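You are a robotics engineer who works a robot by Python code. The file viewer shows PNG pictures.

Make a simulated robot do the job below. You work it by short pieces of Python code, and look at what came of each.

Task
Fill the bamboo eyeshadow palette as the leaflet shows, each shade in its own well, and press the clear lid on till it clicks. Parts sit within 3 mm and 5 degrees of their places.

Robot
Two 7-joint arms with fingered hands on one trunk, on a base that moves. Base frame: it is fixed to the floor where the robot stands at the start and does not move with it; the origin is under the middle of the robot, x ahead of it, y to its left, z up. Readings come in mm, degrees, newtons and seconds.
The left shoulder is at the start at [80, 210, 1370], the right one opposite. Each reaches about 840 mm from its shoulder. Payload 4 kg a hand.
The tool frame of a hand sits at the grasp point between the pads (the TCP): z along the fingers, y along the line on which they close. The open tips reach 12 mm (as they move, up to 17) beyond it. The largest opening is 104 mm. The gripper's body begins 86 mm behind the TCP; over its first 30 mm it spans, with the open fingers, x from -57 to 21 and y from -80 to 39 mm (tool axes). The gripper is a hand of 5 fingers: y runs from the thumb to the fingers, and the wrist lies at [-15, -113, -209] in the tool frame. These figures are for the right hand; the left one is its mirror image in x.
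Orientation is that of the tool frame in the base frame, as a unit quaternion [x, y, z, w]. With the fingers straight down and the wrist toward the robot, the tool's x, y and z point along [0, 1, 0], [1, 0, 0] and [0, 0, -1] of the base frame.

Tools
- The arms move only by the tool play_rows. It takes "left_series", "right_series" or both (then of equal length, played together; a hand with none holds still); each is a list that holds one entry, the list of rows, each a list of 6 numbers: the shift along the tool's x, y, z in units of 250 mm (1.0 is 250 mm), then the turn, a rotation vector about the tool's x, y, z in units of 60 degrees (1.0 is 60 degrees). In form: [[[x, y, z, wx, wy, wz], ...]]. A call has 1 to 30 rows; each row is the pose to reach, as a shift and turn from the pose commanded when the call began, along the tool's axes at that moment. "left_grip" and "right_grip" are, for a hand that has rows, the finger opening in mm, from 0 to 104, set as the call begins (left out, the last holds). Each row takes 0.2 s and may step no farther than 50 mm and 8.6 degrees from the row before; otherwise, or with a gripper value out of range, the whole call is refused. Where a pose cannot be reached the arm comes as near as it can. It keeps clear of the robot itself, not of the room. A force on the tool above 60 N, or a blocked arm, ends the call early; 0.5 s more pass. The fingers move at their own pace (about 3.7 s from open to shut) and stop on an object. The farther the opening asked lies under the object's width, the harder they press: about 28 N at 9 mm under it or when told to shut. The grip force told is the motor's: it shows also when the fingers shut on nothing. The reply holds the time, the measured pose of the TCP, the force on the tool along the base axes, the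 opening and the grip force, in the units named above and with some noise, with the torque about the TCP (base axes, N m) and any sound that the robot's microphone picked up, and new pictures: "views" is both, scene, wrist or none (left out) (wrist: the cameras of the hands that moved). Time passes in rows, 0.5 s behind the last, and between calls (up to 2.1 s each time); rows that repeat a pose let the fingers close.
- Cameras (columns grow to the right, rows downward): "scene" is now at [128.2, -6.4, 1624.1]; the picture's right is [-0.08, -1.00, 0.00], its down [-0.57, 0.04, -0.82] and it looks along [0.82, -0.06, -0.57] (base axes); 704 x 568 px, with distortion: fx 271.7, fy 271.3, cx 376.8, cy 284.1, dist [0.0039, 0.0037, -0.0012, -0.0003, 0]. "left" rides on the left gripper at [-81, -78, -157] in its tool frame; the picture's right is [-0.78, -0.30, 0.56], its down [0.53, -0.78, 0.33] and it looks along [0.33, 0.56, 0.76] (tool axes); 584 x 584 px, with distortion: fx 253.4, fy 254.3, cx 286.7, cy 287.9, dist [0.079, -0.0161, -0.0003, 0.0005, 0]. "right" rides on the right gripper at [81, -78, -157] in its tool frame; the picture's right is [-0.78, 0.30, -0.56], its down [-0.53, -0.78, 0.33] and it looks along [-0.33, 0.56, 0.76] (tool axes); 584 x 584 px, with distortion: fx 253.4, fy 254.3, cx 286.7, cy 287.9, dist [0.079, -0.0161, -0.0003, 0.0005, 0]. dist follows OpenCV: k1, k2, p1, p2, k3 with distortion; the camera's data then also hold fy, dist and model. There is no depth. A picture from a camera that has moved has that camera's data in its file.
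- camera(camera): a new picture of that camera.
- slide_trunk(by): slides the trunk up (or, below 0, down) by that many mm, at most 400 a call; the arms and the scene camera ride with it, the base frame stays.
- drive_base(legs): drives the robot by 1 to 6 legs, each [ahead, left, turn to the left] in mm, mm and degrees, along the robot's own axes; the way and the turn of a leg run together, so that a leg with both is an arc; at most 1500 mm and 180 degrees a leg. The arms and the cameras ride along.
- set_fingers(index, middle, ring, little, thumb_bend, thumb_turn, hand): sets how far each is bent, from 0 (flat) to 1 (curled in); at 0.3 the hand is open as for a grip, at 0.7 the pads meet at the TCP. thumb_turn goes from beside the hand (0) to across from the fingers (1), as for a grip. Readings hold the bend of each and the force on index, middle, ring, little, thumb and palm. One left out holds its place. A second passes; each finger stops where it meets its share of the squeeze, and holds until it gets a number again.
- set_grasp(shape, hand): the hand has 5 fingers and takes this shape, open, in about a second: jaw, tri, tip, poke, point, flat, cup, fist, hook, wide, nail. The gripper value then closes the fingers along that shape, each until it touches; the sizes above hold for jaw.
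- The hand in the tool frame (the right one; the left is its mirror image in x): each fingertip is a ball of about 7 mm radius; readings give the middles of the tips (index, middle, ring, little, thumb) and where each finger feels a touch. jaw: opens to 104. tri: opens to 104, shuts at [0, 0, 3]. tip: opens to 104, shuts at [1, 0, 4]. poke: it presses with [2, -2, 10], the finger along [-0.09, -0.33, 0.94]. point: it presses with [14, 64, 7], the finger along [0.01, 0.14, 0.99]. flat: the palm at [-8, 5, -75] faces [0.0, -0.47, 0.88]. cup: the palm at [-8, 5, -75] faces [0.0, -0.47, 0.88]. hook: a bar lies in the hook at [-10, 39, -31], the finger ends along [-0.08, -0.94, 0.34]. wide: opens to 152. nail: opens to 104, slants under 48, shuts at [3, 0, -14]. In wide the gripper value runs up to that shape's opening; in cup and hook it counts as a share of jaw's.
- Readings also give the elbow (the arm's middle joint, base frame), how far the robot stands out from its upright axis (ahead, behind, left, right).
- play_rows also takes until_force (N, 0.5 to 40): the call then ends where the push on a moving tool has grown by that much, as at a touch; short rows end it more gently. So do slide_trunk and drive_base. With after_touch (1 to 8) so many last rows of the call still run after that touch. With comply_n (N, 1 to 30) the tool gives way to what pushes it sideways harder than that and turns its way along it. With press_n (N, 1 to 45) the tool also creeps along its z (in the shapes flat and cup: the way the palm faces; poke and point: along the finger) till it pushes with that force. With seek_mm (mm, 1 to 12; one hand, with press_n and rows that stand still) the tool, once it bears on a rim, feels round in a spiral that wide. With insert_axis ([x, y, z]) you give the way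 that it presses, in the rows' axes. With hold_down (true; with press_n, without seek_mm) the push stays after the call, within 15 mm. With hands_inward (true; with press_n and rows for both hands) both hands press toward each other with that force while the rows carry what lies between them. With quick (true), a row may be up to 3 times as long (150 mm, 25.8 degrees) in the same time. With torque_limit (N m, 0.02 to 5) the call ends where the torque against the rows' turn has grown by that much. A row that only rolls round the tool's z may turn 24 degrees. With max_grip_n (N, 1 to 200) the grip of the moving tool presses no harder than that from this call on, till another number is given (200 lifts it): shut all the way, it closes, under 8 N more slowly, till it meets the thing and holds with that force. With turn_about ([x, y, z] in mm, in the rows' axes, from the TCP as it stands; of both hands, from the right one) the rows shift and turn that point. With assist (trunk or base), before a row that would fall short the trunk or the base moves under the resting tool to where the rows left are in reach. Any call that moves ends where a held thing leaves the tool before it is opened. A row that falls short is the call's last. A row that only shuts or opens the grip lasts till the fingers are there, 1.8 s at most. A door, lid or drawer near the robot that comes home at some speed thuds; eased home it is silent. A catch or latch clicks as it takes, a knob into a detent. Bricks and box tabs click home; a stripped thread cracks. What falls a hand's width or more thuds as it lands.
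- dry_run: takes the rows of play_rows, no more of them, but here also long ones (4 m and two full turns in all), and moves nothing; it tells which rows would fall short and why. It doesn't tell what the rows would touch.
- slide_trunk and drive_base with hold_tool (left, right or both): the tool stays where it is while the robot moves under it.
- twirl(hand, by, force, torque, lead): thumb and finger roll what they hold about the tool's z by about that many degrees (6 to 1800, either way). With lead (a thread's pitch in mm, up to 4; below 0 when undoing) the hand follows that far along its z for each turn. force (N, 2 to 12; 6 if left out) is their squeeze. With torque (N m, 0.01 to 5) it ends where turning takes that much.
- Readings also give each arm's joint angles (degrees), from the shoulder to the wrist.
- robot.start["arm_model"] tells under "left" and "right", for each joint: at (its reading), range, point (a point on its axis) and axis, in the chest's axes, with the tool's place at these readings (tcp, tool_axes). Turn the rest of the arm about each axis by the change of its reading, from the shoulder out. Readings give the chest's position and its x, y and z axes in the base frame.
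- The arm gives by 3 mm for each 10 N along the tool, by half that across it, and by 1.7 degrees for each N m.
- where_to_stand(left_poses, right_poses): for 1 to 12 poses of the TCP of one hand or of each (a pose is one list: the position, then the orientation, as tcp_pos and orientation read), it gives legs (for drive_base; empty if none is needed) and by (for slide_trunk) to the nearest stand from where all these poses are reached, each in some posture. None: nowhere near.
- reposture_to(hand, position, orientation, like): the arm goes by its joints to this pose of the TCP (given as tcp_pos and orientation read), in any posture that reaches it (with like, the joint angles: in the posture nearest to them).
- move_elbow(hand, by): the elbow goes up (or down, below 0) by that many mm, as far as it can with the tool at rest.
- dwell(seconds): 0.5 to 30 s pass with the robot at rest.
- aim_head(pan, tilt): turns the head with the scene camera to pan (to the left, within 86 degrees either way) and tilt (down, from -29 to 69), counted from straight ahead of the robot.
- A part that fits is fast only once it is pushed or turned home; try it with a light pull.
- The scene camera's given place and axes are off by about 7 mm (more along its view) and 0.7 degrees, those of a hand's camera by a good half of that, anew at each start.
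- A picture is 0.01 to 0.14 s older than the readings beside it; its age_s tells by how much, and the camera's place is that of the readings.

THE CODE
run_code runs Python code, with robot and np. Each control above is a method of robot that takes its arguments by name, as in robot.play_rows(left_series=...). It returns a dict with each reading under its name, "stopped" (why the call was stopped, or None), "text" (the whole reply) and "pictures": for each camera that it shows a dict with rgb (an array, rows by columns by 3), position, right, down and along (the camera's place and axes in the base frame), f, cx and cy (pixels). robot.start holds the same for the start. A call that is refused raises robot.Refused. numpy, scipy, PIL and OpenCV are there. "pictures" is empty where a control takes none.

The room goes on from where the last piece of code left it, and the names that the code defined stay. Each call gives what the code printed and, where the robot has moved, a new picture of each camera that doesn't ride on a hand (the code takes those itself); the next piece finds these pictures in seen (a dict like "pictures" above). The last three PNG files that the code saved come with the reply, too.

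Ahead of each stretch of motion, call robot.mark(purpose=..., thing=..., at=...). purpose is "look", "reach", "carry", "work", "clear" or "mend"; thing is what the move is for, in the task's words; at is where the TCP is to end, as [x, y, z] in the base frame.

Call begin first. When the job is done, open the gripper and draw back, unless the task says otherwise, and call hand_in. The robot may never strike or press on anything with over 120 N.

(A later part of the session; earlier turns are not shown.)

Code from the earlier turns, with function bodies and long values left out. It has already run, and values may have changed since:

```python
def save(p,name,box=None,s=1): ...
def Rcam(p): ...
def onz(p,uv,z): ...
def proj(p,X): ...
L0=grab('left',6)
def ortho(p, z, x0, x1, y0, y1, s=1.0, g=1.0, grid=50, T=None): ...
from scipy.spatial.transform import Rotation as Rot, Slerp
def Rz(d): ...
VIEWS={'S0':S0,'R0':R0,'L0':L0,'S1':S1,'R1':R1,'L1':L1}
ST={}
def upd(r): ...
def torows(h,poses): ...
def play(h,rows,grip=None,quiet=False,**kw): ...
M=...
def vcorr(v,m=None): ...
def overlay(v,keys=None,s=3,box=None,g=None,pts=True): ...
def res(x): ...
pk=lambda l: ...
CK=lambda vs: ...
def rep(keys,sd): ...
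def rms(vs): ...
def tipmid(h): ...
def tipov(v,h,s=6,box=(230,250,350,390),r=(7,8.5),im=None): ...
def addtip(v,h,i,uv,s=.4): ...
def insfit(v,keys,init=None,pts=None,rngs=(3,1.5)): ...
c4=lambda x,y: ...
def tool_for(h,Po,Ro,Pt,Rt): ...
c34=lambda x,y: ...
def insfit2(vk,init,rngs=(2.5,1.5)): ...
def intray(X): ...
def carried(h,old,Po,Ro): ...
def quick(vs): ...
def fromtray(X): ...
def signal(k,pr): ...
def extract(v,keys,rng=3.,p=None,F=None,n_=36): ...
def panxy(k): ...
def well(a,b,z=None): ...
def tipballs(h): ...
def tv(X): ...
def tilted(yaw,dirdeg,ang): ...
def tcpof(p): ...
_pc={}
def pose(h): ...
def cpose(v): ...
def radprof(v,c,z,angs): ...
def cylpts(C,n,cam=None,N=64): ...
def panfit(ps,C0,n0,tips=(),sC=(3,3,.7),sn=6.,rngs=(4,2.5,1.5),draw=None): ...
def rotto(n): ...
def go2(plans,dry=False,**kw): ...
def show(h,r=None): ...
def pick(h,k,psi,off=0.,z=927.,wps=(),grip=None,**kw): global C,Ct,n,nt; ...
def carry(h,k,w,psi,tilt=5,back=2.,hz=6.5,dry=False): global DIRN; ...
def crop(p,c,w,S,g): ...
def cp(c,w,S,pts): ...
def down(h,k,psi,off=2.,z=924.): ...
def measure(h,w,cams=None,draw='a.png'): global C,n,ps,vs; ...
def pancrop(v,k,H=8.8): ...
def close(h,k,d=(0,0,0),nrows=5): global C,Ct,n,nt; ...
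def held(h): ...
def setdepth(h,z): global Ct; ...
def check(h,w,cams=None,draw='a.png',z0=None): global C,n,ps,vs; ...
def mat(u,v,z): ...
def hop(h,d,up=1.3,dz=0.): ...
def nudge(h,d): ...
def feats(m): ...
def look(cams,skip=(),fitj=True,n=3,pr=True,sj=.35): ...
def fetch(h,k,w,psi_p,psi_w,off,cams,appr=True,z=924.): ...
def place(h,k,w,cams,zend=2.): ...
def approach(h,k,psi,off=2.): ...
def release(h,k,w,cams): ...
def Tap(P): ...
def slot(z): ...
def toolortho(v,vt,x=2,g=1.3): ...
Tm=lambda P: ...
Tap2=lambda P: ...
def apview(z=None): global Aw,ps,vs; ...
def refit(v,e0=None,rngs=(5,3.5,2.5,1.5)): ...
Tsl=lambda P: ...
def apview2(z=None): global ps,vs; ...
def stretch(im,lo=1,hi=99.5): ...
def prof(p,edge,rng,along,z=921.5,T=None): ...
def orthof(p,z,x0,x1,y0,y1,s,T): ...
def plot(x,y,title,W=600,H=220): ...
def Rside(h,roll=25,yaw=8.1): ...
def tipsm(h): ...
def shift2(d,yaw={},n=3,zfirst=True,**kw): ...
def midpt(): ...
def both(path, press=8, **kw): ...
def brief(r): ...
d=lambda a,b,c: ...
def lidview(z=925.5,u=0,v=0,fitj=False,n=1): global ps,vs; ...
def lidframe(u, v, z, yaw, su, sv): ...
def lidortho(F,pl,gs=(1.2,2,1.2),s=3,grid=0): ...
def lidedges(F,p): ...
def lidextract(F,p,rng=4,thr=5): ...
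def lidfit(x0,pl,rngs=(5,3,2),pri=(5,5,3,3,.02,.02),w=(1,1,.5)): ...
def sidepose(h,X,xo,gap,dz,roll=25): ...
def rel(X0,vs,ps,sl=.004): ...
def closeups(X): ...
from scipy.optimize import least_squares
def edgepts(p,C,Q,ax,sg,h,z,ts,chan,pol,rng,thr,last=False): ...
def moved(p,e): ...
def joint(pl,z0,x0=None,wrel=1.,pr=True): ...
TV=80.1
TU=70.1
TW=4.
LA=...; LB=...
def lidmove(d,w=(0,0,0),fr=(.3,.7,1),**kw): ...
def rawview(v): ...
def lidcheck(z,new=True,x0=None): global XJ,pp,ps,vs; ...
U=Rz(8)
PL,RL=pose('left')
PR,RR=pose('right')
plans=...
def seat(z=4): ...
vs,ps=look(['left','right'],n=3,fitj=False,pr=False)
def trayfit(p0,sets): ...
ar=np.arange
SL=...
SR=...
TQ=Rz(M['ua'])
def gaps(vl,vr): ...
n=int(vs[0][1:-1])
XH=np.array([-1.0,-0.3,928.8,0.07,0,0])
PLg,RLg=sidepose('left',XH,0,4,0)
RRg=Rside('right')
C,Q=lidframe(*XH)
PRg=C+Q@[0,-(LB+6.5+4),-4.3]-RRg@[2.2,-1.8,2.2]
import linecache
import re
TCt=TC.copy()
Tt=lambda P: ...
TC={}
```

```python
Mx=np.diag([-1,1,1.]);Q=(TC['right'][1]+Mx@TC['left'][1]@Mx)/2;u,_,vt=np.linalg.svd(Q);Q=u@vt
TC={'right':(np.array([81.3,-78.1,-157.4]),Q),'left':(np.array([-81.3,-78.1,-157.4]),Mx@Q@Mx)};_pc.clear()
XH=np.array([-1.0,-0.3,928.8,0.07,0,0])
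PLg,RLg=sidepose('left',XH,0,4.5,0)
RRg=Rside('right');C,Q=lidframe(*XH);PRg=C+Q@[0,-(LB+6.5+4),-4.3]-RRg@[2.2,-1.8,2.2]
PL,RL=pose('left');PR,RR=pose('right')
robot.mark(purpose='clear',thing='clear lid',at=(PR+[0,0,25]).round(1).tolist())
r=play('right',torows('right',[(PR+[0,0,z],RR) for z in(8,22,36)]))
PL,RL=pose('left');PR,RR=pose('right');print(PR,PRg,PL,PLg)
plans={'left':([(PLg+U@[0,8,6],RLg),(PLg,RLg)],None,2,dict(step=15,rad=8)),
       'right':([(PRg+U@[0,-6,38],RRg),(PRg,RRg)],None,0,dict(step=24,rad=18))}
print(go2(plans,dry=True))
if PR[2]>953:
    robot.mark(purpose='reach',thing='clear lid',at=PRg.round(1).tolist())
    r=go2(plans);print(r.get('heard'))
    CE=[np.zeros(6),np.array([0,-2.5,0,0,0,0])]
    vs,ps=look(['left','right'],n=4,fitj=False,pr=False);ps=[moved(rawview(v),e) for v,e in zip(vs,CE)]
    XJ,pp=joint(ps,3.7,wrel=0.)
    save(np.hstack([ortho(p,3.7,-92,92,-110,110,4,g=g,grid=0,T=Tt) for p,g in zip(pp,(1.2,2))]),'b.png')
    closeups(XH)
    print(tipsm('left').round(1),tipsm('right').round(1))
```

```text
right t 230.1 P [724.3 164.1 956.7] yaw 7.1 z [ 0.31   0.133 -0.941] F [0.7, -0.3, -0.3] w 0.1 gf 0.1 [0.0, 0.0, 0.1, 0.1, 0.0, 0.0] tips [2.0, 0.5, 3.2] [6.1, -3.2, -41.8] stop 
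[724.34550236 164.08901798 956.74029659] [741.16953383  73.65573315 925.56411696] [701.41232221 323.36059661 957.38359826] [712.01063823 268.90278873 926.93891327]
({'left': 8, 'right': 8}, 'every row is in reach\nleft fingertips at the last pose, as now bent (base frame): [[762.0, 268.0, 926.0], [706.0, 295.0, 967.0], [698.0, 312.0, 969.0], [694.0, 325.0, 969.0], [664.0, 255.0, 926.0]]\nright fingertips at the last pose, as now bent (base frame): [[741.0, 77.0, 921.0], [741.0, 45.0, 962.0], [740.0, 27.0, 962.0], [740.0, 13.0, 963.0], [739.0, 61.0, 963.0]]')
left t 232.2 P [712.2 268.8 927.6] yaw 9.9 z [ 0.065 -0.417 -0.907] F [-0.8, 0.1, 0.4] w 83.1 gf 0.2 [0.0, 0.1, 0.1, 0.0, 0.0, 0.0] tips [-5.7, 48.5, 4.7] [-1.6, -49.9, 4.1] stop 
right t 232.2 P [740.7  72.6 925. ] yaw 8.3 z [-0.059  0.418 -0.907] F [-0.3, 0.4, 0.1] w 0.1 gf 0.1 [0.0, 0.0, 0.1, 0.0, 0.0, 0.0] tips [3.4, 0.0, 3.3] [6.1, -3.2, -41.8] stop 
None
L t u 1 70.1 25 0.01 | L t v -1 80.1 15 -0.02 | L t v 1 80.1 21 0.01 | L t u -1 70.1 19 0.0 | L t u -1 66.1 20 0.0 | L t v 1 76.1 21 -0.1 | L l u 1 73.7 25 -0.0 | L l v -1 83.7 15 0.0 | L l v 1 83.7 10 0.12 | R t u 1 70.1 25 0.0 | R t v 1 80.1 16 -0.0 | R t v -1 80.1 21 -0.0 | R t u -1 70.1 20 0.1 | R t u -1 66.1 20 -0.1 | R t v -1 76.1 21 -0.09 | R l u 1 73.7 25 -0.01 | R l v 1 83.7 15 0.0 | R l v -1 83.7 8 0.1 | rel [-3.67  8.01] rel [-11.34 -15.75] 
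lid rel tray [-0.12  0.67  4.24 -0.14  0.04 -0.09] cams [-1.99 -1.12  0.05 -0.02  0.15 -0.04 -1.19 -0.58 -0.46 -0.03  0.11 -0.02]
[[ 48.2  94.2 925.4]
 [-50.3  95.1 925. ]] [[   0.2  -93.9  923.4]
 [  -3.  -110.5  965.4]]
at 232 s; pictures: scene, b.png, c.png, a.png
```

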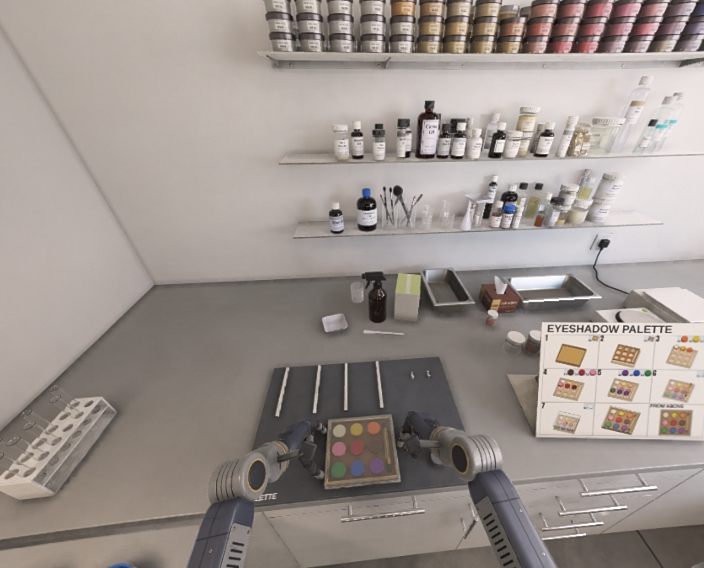

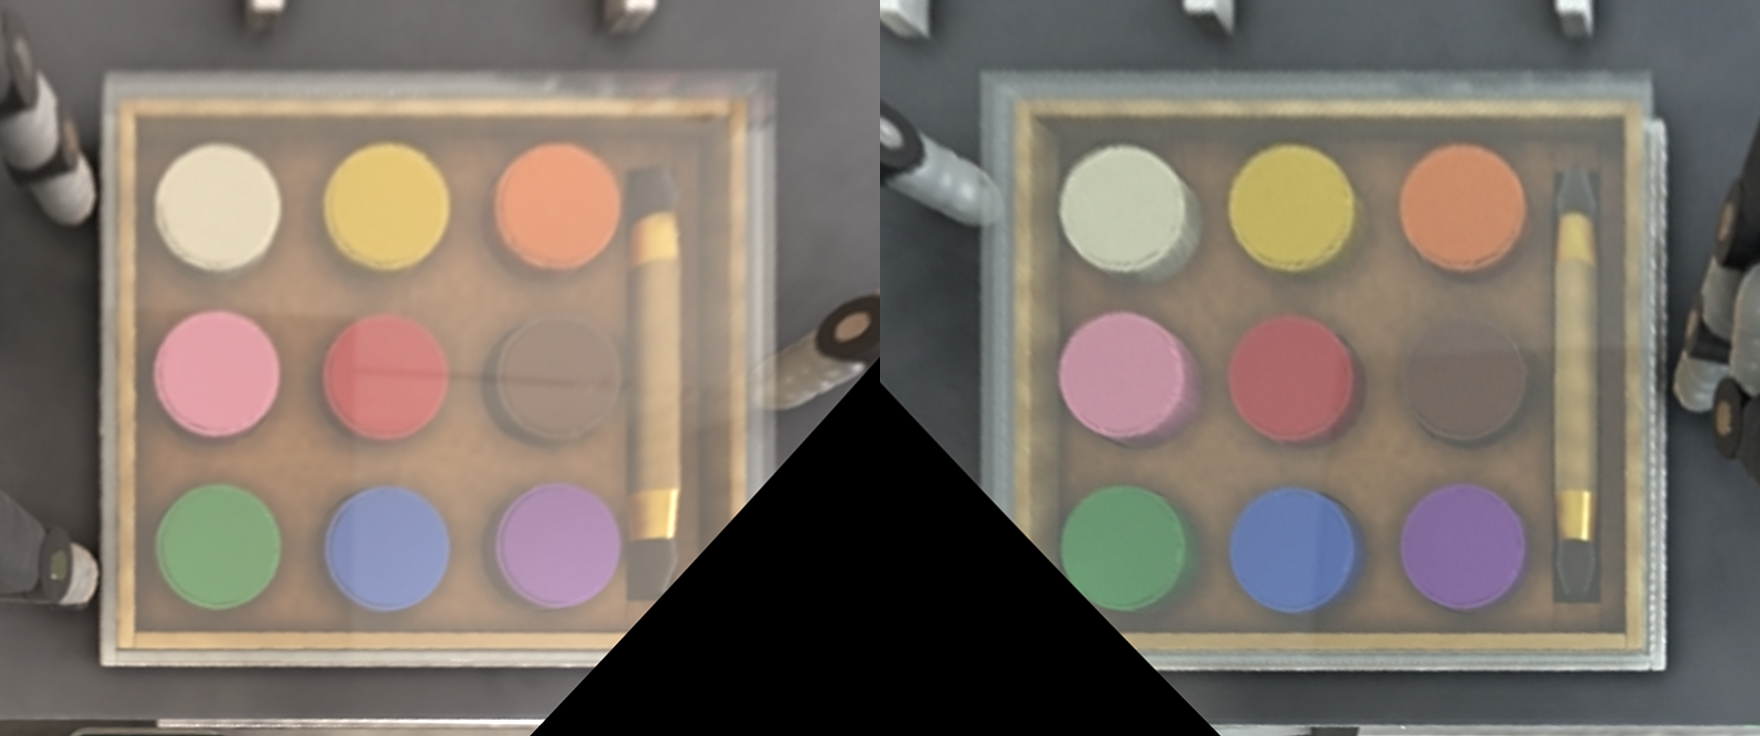

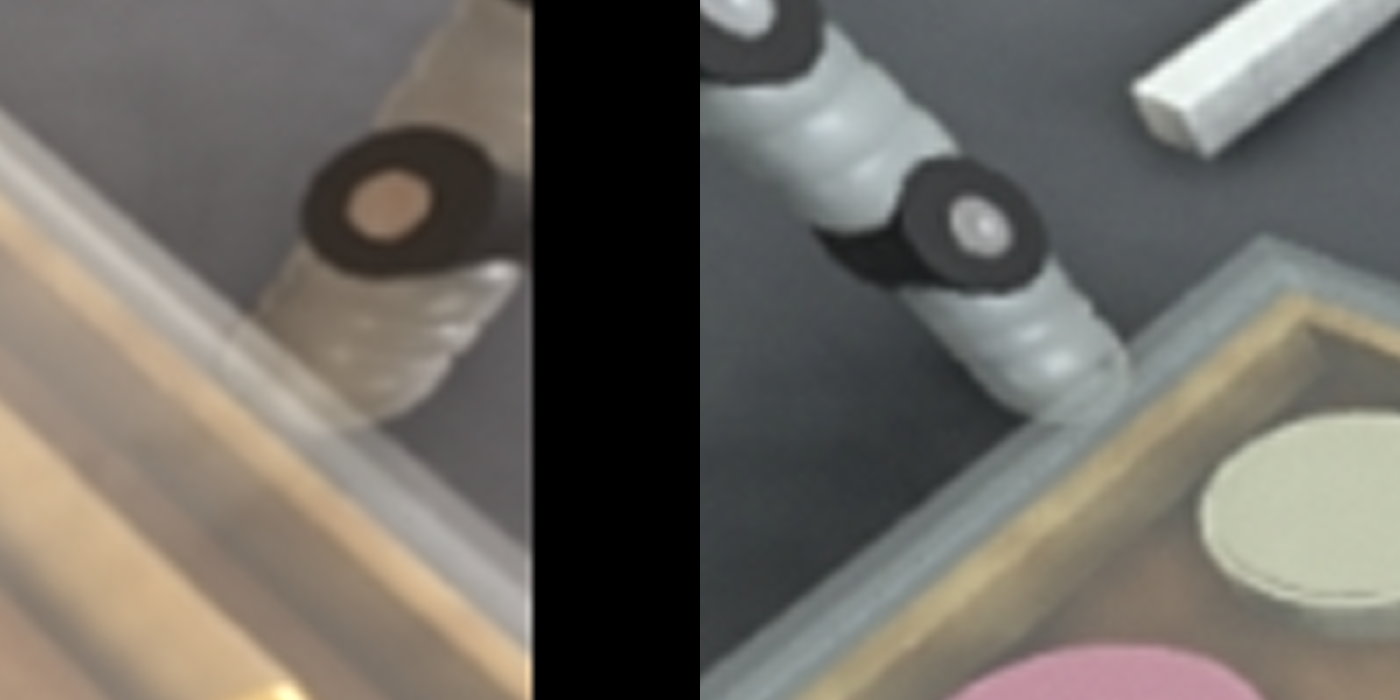

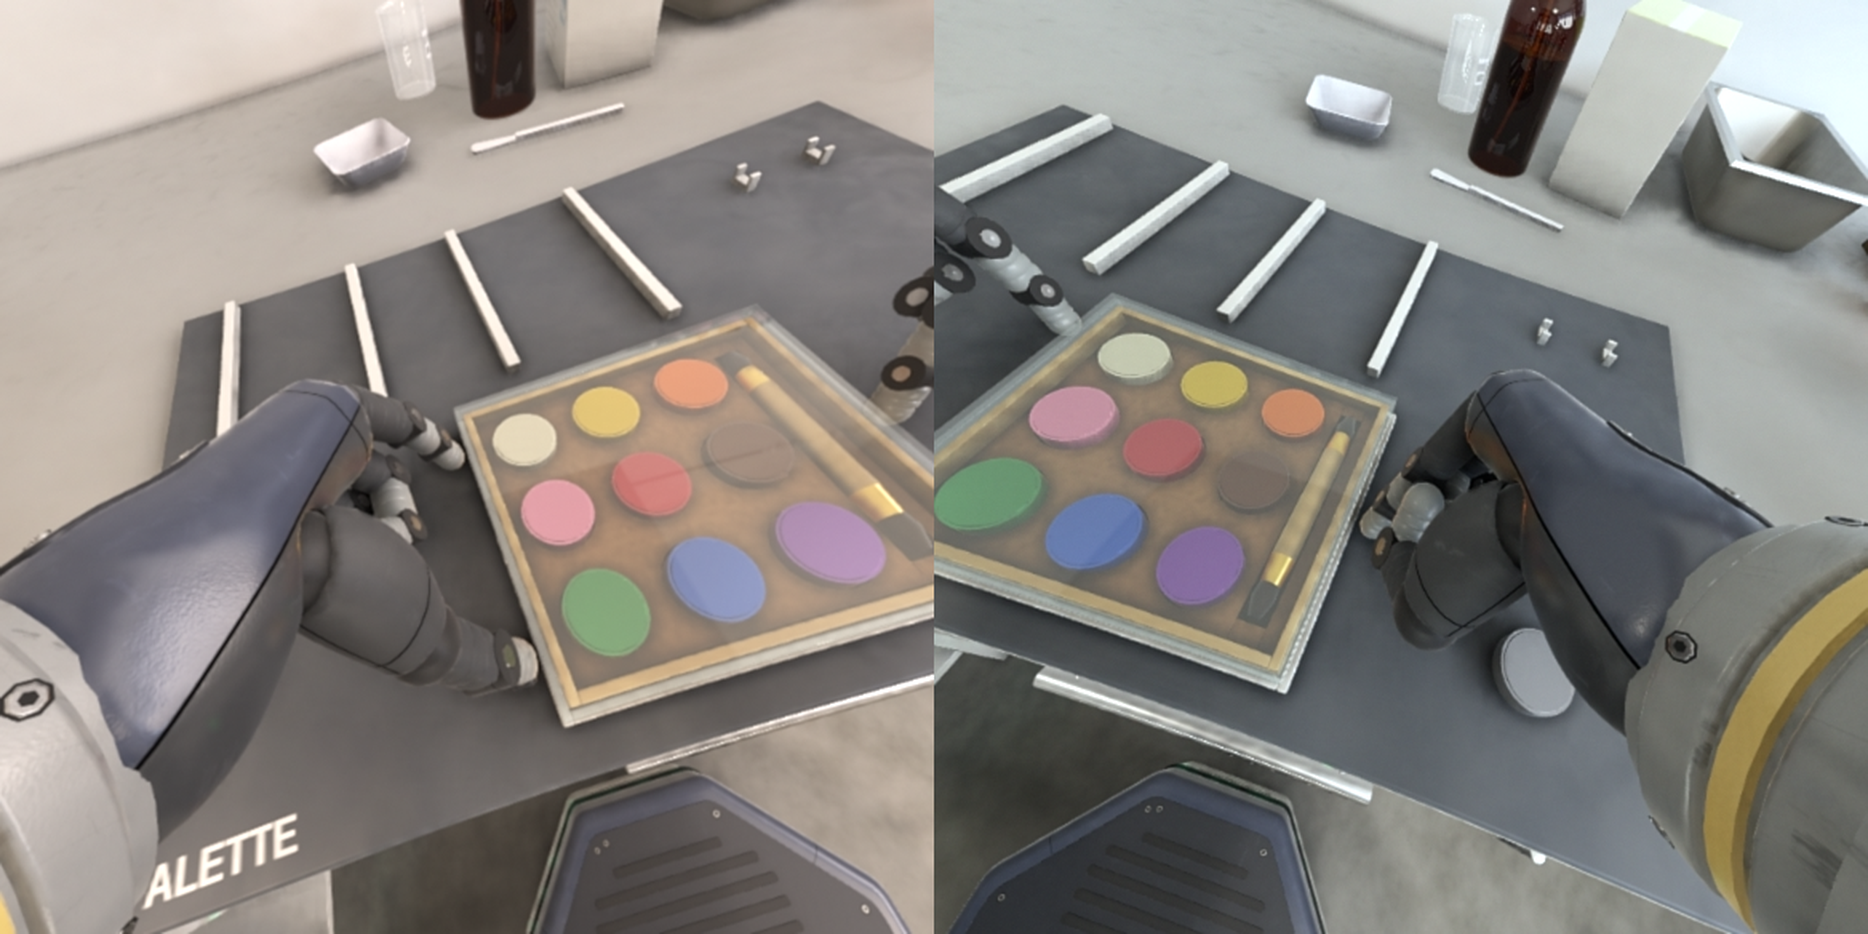

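```python
PL,RL=pose('left');PR,RR=pose('right')
robot.mark(purpose='work',thing='clear lid',at=(PR+U@[0,6,3]).round(1).tolist())
rl=torows('left',[(PL+[0,0,-0.8],RL)]*6);rr=torows('right',[(PR+U@[0,3,0.5],RR)]*6)
r=upd(robot.play_rows(left_series=[rl],right_series=[rr],hands_inward=True,press_n=12,turn_about=midpt()))
show('left');show('right',r)
if r['left_contact_force'][1]>8 and r['right_contact_force'][1]<-8:
    r=lidmove((0,0,3.5),fr=(.35,.7,1,1),press=12)
CE=[np.array([-2,0,-2,0,.15,0]),np.array([-1.2,-3.5,-2,0,.1,0])]
vs,ps=look(['left','right'],n=3,fitj=False,pr=False);ps=[moved(rawview(v),e) for v,e in zip(vs,CE)]
XJ,pp=joint(ps,4.5,wrel=0.)
save(np.hstack([ortho(p,3.7,-92,92,-110,110,4,g=g,grid=0,T=Tt) for p,g in zip(pp,(1.2,2))]),'b.png')
```

```text
left t 233.9 P [713.  263.2 926.9] yaw 11.0 z [ 0.068 -0.409 -0.91 ] F [-2.9, 13.4, 0.3] w 83.8 gf 6.4 [9.5, 0.0, 0.0, 0.0, 3.3, 0.0] tips [-7.2, 49.0, 3.8] [-0.2, -49.5, 2.9] stop 
right t 233.9 P [740.4  80.3 925.1] yaw 7.7 z [-0.051  0.416 -0.908] F [0.3, -13.7, 2.3] w 0.1 gf 0.0 [16.1, 0.0, 0.1, 0.0, 0.1, 0.1] tips [2.9, 0.1, 2.8] [6.1, -3.2, -41.8] stop 
    {'left_mean force': [-2.78, 10.22, 0.74], 'left_touch': [[-10.3, 53.0, 9.4], None, None, None, [-4.9, -50.1, 5.9]], 'right_mean force': [1.57, -11.52, 2.11], 'right_touch': [[4.9, -0.7, 5.7], None, None, None, None], 'heard': 'pop'}
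left t 235.1 P [713.  264.2 929.2] yaw 11.0 z [ 0.071 -0.407 -0.911] F [-3.5, 11.3, -1.4] w 83.4 gf 6.2 [9.2, 0.1, 0.0, 0.0, 2.7, 0.0] tips [-7.2, 49.0, 3.8] [1.2, -49.5, 2.9] stop 
right t 235.1 P [738.2  81.  927.4] yaw 7.8 z [-0.056  0.415 -0.908] F [0.0, -12.4, 0.2] w 0.1 gf 0.1 [12.7, 0.1, 0.1, 0.0, 0.1, 0.0] tips [1.7, 0.3, 3.3] [6.1, -3.2, -41.8] stop 
    {'left_touch': [[-11.1, 52.8, 8.4], None, None, None, [-5.4, -51.2, 6.2]], 'right_touch': [[6.7, 1.5, 4.3], None, None, None, None]}
L t u 1 70.1 25 0.01 | L t v -1 80.1 15 -0.07 | L t v 1 80.1 21 0.01 | L t u -1 70.1 20 -0.0 | L t u -1 66.1 21 -0.0 | L t v 1 76.1 21 0.01 | L l u 1 73.7 25 0.0 | L l v -1 83.7 15 -0.0 | L l v 1 83.7 10 -0.1 | R t u 1 70.1 25 0.0 | R t v 1 80.1 18 -0.0 | R t v -1 80.1 21 0.1 | R t u -1 70.1 21 0.2 | R t u -1 66.1 22 -0.1 | R t v -1 76.1 21 -0.1 | R l u 1 73.7 25 0.0 | R l v 1 83.7 16 -0.0 | R l v -1 83.7 10 -0.2 | rel [-4.17  1.88] rel [-11.1   -7.38] 
lid rel tray [-0.27  0.09  5.92  0.36 -1.34 -0.38] cams [-0.48 -0.86  2.67 -0.16 -0.03  0.23  1.24 -0.42  1.49 -0.05  0.04  0.28]
at 235 s; pictures: scene, c.png, b.png
```

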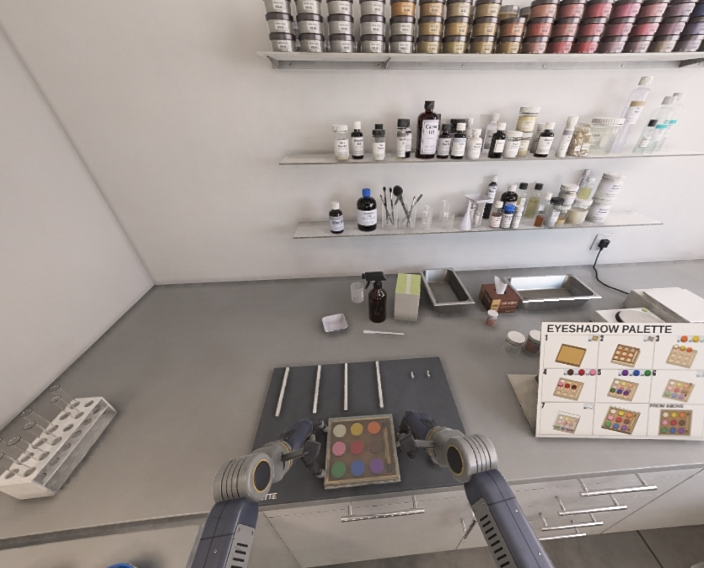

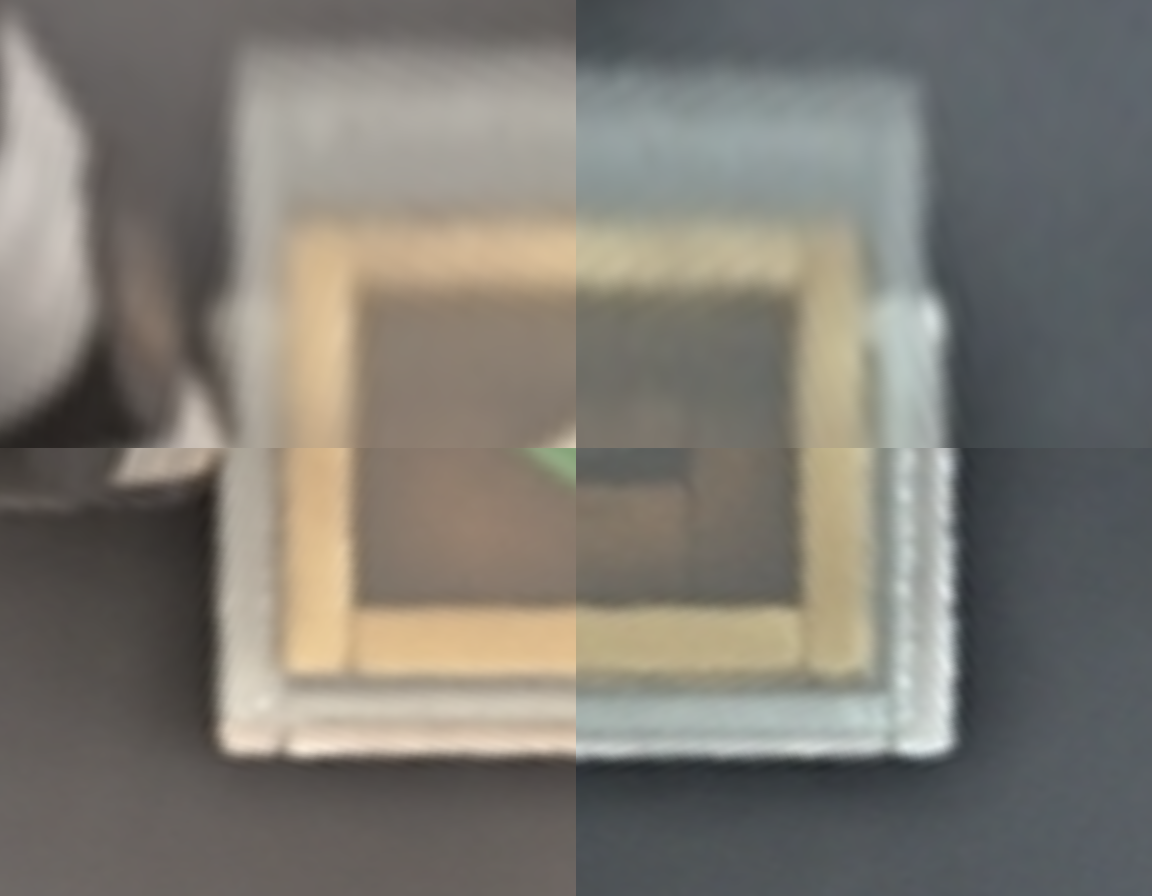

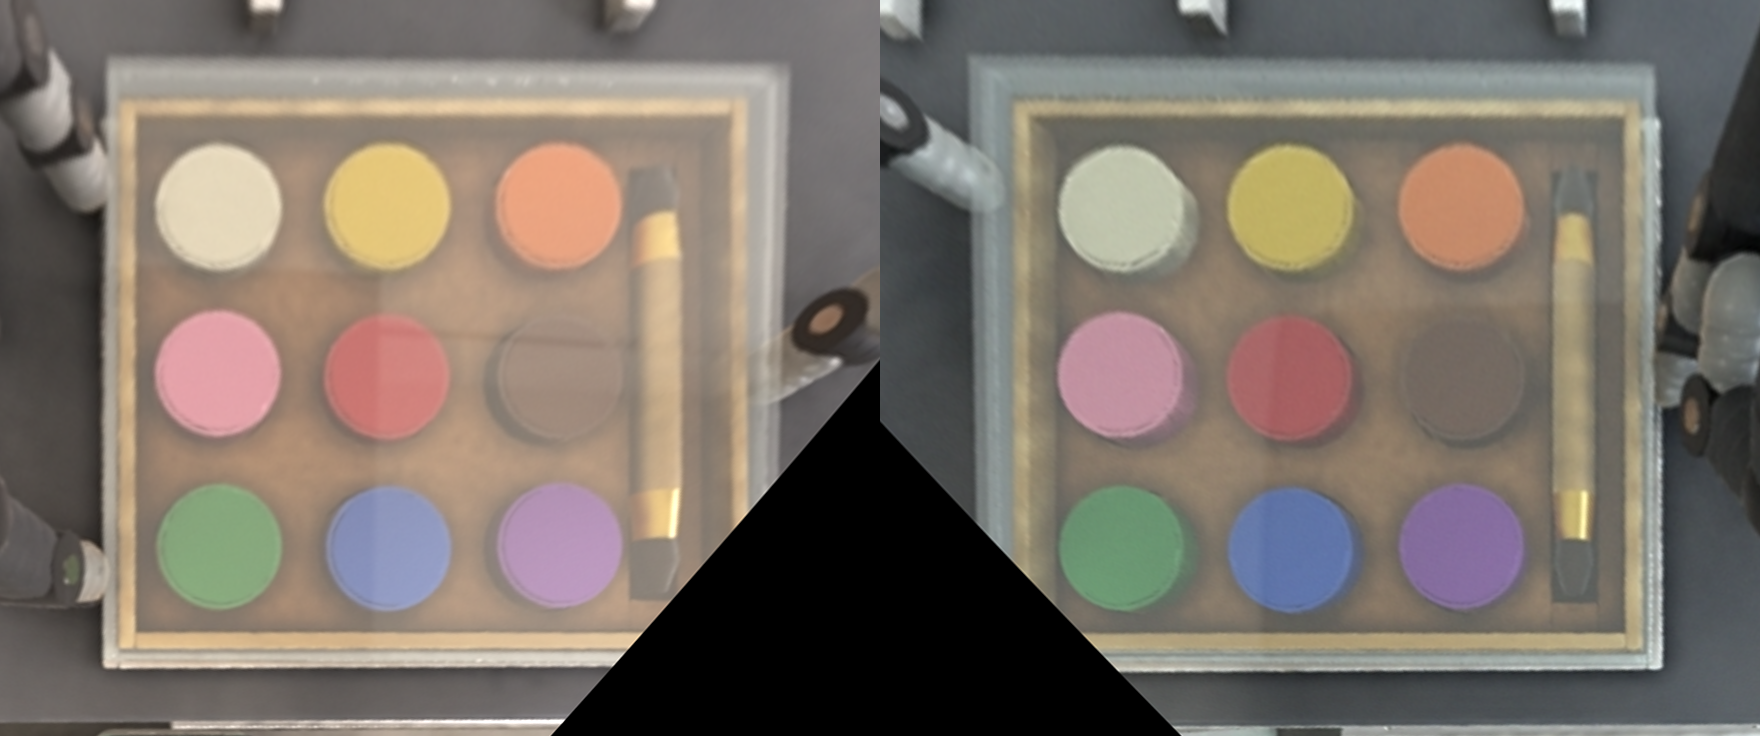

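```python
robot.mark(purpose='mend',thing='clear lid',at=(pose('right')[0]+[0,0,10]).round(1).tolist())
W=U@np.array([-.3,.9,.35])
r=both([(U@np.array(d,float),W*f) for d,f in[((-.7,0,.5),.3),((-.8,0,3),.6),((-.8,0.1,6.5),.9),((-.8,.2,9.5),1),((-.8,.3,10.5),1)]],press=13)
CE=[np.array([-2.4,-.8,.6,-.15,.12,.2]),np.array([0,-3.9,-.5,-.05,.14,.25])]
def lidcheck(z):
    global vs,ps,XJ,pp
    vs,ps=look(['left','right'],n=4,fitj=False,pr=False)
    ps=[moved(rawview(v),e) for v,e in zip(vs,CE)]
    XJ,pp=joint(ps,z,wrel=0.)
lidcheck(16)
closeups(XH)
save(np.hstack([np.vstack([ortho(p,0,a-14,a+14,s*80-18,s*80+18,16,g=g,grid=0,T=Tt) for a in(70,-70)]) for p,g,s in zip(pp,(1.2,2),(1,-1))]),'b.png')
```

```text
left t 236.6 P [713.4 264.  941.6] yaw 11.1 z [ 0.058 -0.416 -0.908] F [-0.8, 12.4, -0.1] w 84.4 gf 5.9 [7.9, 0.0, 0.1, 0.0, 4.3, 0.0] tips [-7.6, 51.2, 3.2] [2.5, -47.5, 3.3] stop 
right t 236.6 P [738.2  81.1 937.5] yaw 8.0 z [-0.068  0.404 -0.912] F [0.5, -13.2, -0.1] w 0.1 gf 0.2 [12.5, 0.0, 0.0, 0.0, 0.0, 0.1] tips [1.7, 0.3, 3.3] [6.1, -3.2, -41.8] stop 
    {'left_touch': [[-11.5, 55.5, 8.4], None, None, None, [-2.9, -49.3, 7.9]], 'right_touch': [[6.0, 0.8, 4.8], None, None, None, None]}
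L t u 1 70.1 25 0.01 | L t v -1 80.1 17 -0.01 | L t v 1 80.1 21 0.1 | L t u -1 70.1 22 0.04 | L t u -1 66.1 22 -0.01 | L t v 1 76.1 21 -0.01 | L l u 1 73.7 24 -0.02 | L l v -1 83.7 16 0.01 | L l v 1 83.7 10 -0.09 | R t u 1 70.1 25 0.03 | R t v 1 80.1 19 -0.06 | R t v -1 80.1 21 -0.1 | R t u -1 70.1 23 0.63 | R t u -1 66.1 24 -0.1 | R t v -1 76.1 21 0.11 | R l u 1 73.7 23 0.01 | R l v 1 83.7 16 -0.02 | R l v -1 83.7 10 -0.12 | rel [-7.57  0.33] rel [-13.38  -8.83] 
lid rel tray [ 3.29  1.12 17.02  1.07 -1.29 -0.96] cams [ 0.2   0.73 -0.68 -0.02 -0.08  0.18  1.04  0.66  1.33  0.08  0.22  0.04]
at 237 s; pictures: scene, c.png, a.png, b.png
```

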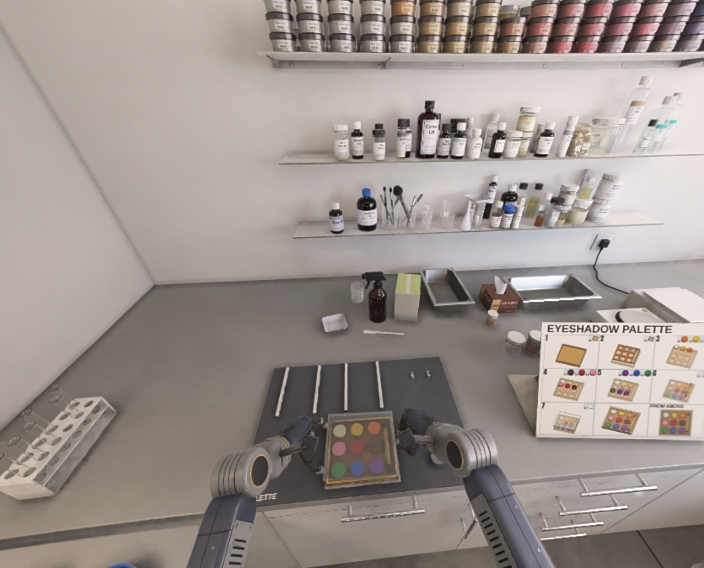

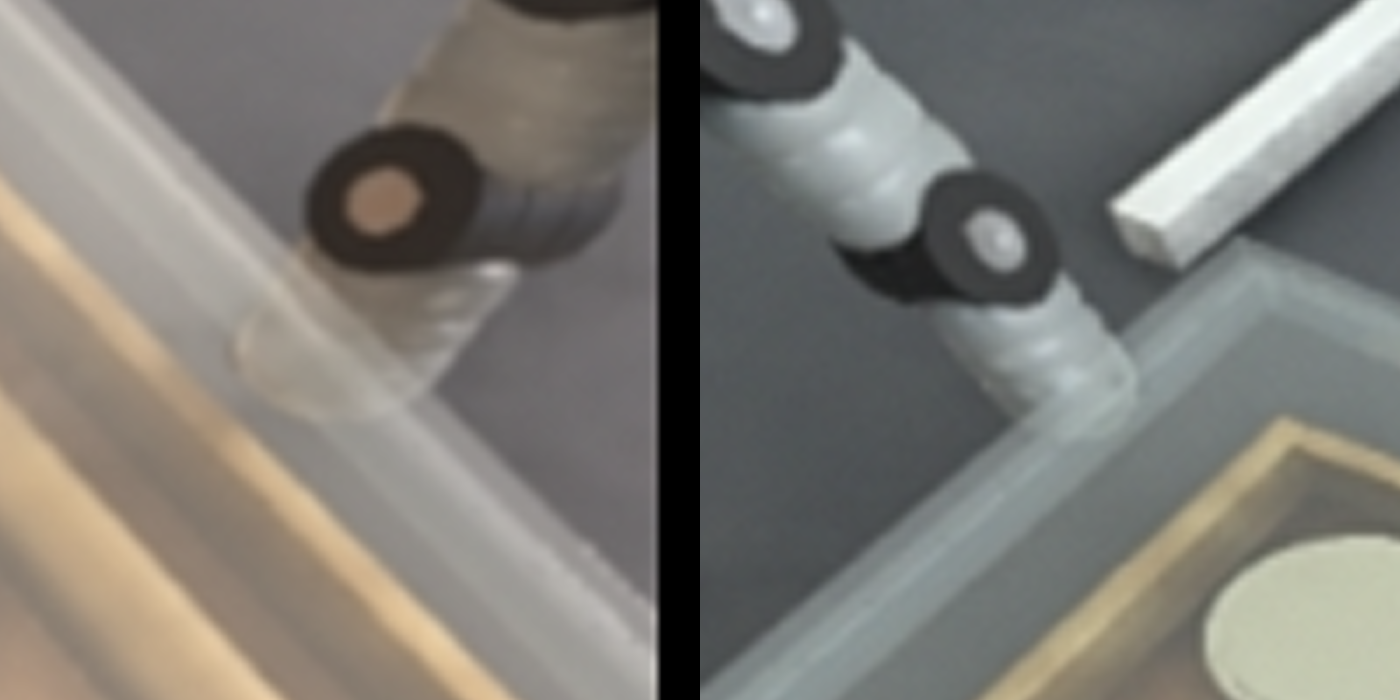

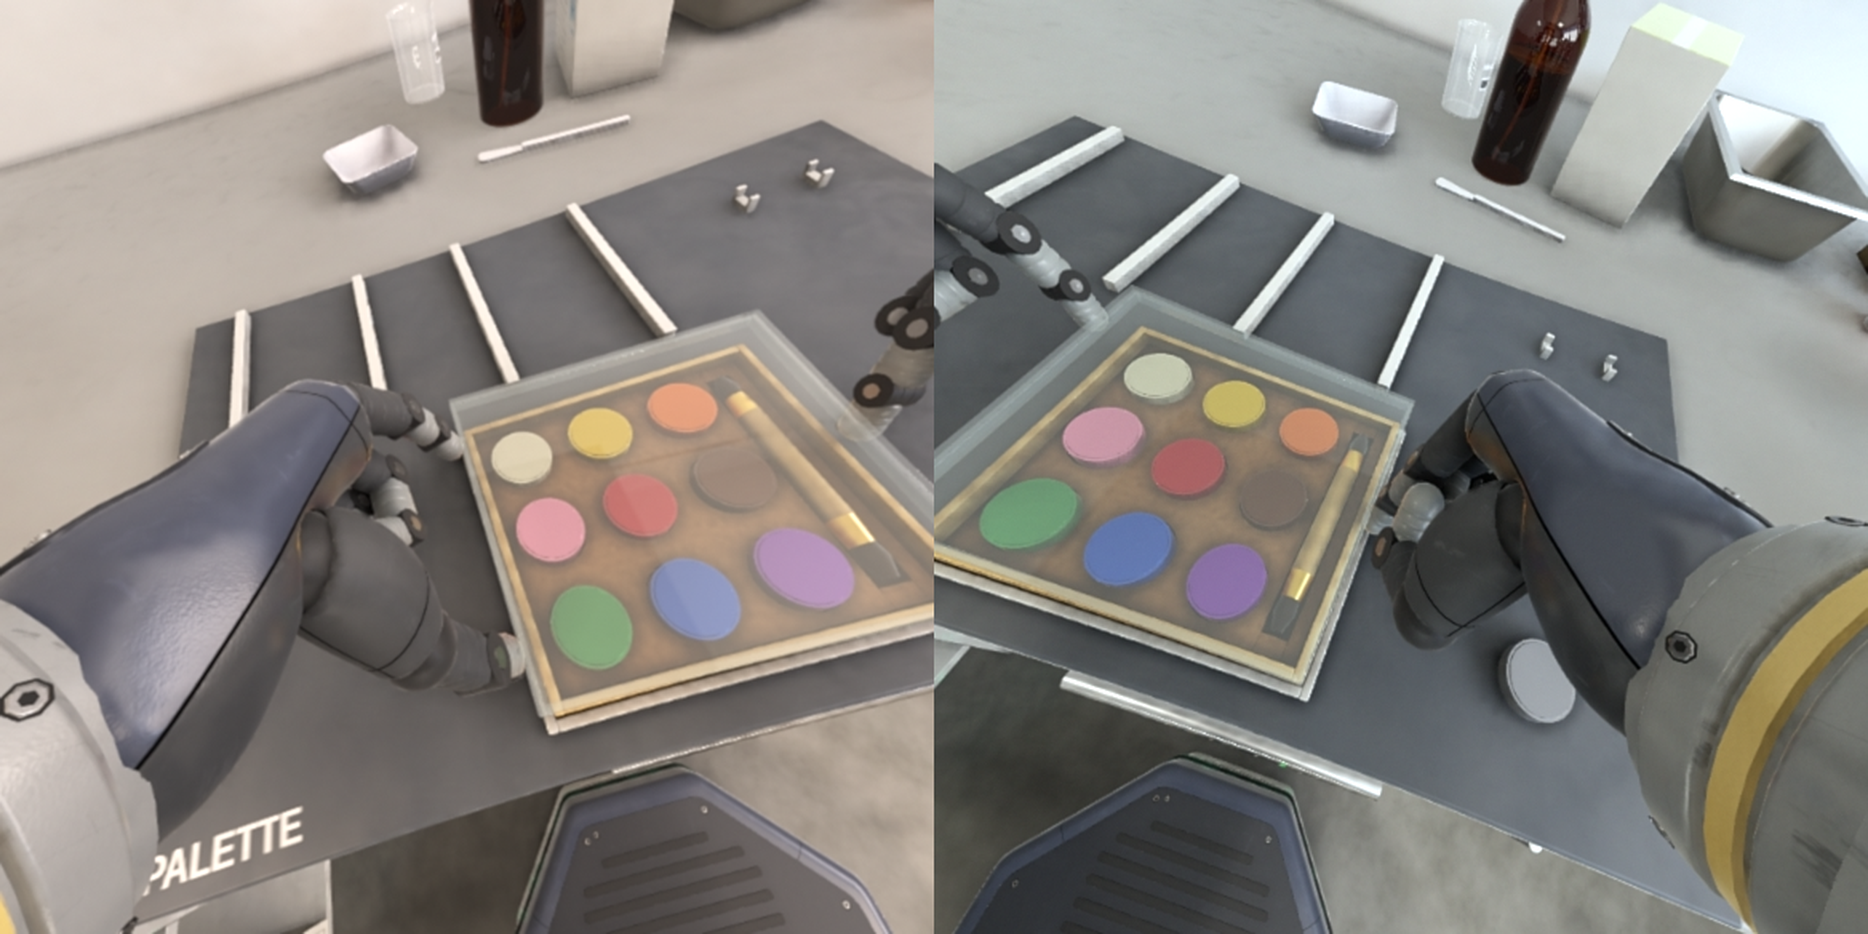

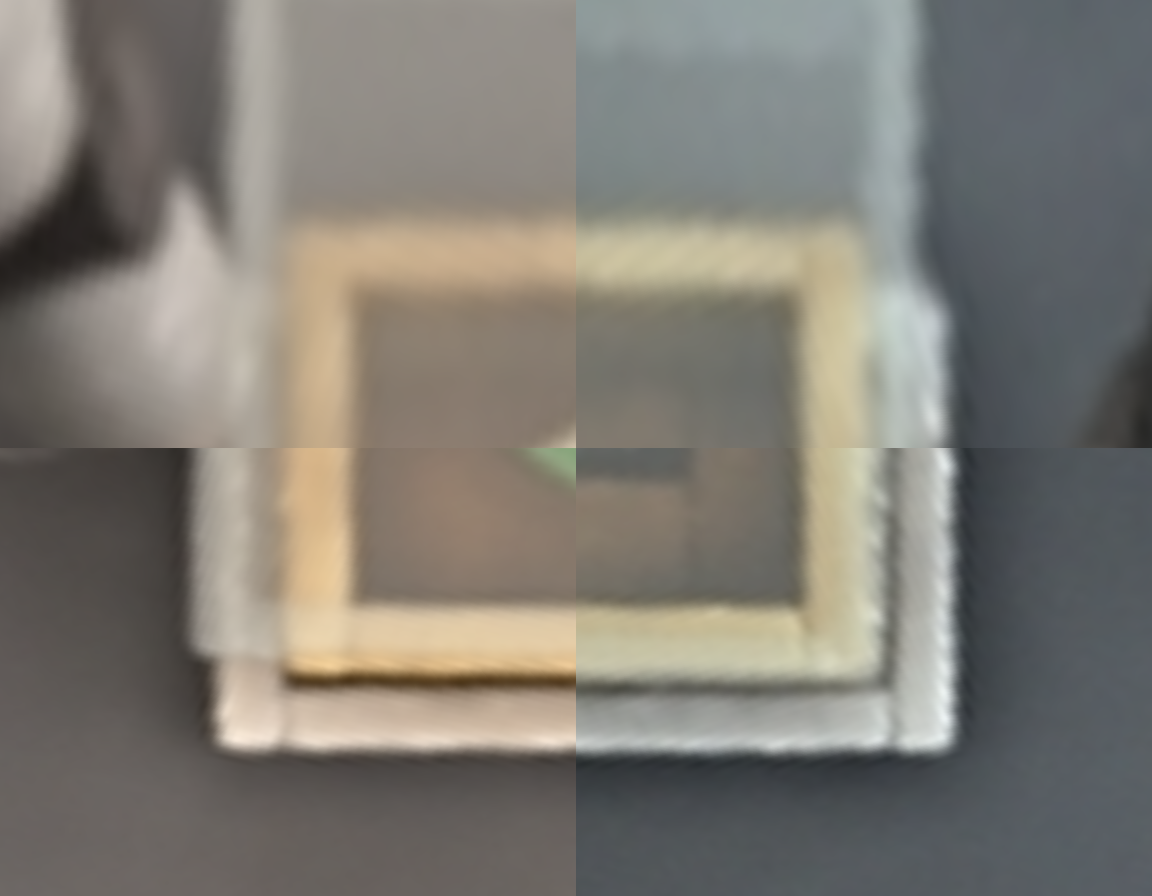

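```python
def lidpix(x,pp):
    Q=TQ@Rot.from_rotvec(np.radians(x[3:6])).as_matrix();C=TCt+TQ@x[:3]
    return {p['cam']:proj(p,C+Q@[-LA,s*LB,0])[0] for p,s in zip(pp,(1,-1))}
REL=lidpix(XJ,pp)
robot.mark(purpose='carry',thing='clear lid',at=(pose('right')[0]+[-2,-1,-4]).round(1).tolist())
r=lidmove((-3.2,-.9,-5.8),(-1.07,1.29,.92))
lidcheck(11)
```

```text
left t 237.7 P [708.4 262.1 933.2] yaw 12.0 z [ 0.049 -0.435 -0.899] F [-0.8, 12.1, -1.4] w 84.4 gf 5.9 [7.5, 0.1, 0.0, 0.1, 5.2, 0.0] tips [-7.6, 51.2, 3.2] [2.4, -47.3, 3.0] stop 
right t 237.7 P [737.5  79.8 933.9] yaw 9.0 z [-0.091  0.383 -0.919] F [1.2, -11.8, -0.2] w 0.1 gf 0.1 [12.9, 0.0, 0.0, 0.0, 0.0, 0.0] tips [2.5, -2.4, 2.1] [6.1, -3.2, -41.8] stop 
    {'left_touch': [[-12.0, 55.0, 7.8], None, None, None, [-1.7, -50.2, 8.0]], 'right_touch': [[6.0, -1.4, 4.0], None, None, None, None]}
L t u 1 70.1 25 0.08 | L t v -1 80.1 17 -0.01 | L t v 1 80.1 21 0.1 | L t u -1 70.1 22 0.0 | L t u -1 66.1 22 0.0 | L t v 1 76.1 21 0.0 | L l u 1 73.7 25 -0.0 | L l v -1 83.7 15 -0.01 | L l v 1 83.7 10 -0.07 | R t u 1 70.1 25 -0.05 | R t v 1 80.1 19 0.0 | R t v -1 80.1 21 -0.01 | R t u -1 70.1 23 0.1 | R t u -1 66.1 23 -0.11 | R t v -1 76.1 21 0.0 | R l u 1 73.7 25 0.06 | R l v 1 83.7 17 -0.0 | R l v -1 83.7 10 -0.12 | rel [ 0.61 -1.36] rel [ 3.58 -0.73] 
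lid rel tray [-1.94  0.23 12.12 -1.07 -0.39 -0.85] cams [ 0.71  0.19 -0.31  0.09  0.02  0.12 -0.13  1.15  1.08  0.06  0.02 -0.03]
at 238 s; pictures: scene, c.png
```

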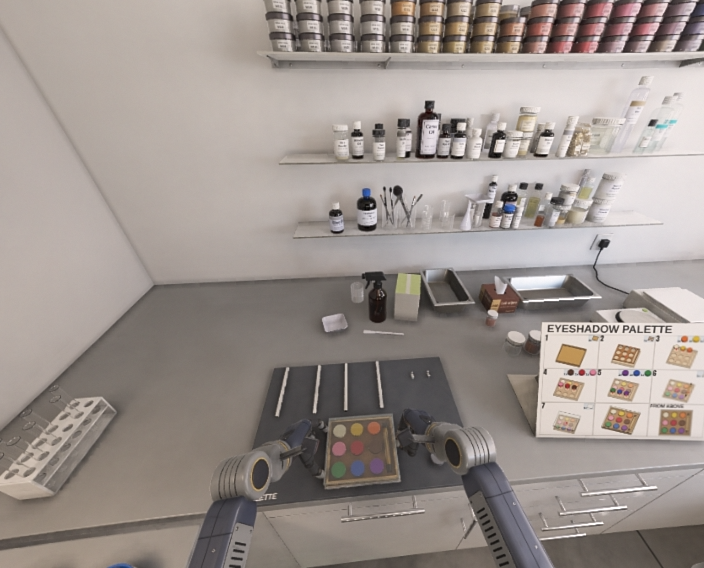

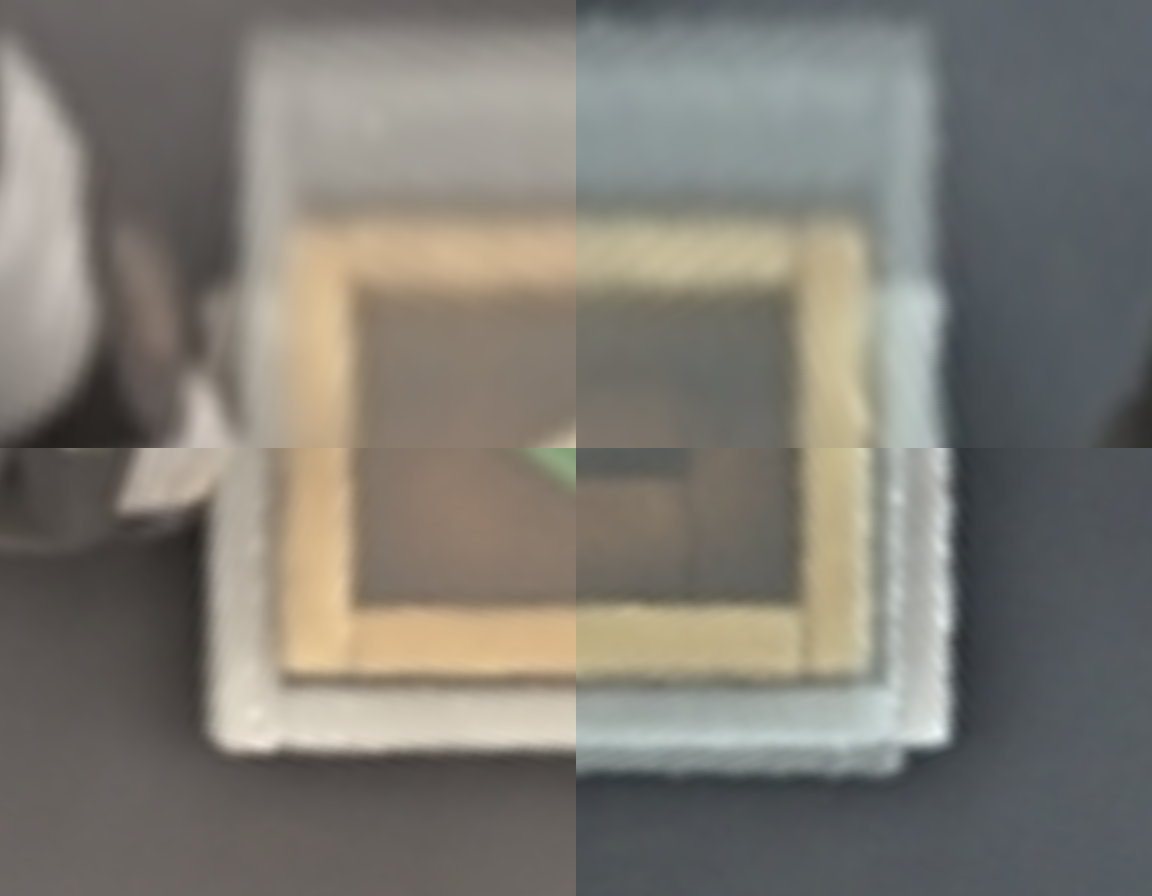

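```python
robot.mark(purpose='carry',thing='clear lid',at=(pose('right')[0]+[2.5,0,-2.5]).round(1).tolist())
r=lidmove((1.45,0.05,-1.6),(.75,.25,.7),fr=(.5,1))
lidcheck(10.5)
```

```text
left t 238.7 P [707.9 260.4 933.1] yaw 11.9 z [ 0.039 -0.426 -0.904] F [-2.9, 11.9, -0.2] w 83.6 gf 6.4 [5.3, 0.0, 0.0, 0.0, 7.5, 0.1] tips [-4.2, 45.9, 4.6] [3.8, -52.9, 1.7] stop 
right t 238.7 P [740.6  80.4 932.1] yaw 9.8 z [-0.104  0.396 -0.912] F [3.3, -13.7, 0.5] w 0.1 gf 0.1 [12.9, 0.0, 0.0, 0.1, 0.1, 0.0] tips [3.8, -5.0, -0.3] [6.1, -3.2, -41.8] stop 
    {'left_touch': [[-8.3, 45.3, 6.1], None, None, None, [-2.2, -56.2, 7.6]], 'right_touch': [[7.0, -5.7, 2.5], None, None, None, None]}
L t u 1 70.1 25 -0.02 | L t v -1 80.1 18 -0.0 | L t v 1 80.1 21 0.1 | L t u -1 70.1 22 0.0 | L t u -1 66.1 23 -0.0 | L t v 1 76.1 21 -0.01 | L l u 1 73.7 2 0.19 | L l v -1 83.7 16 0.0 | L l v 1 83.7 3 -0.15 | R t u 1 70.1 25 0.07 | R t v 1 80.1 19 -0.01 | R t v -1 80.1 19 -0.2 | R t u -1 70.1 23 0.1 | R t u -1 66.1 23 -0.09 | R t v -1 76.1 21 0.1 | R l v 1 83.7 16 0.01 | R l v -1 83.7 4 -0.14 | rel [-3.6  -2.81] rel [-3.83  0.37] 
lid rel tray [ 4.87  2.   12.09 -1.53  1.3   1.22] cams [ 0.48  0.06 -0.39 -0.14 -0.24  0.1  -0.77  2.32  1.09  0.06  0.06 -0.11]
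at 239 s; pictures: scene, c.png
```

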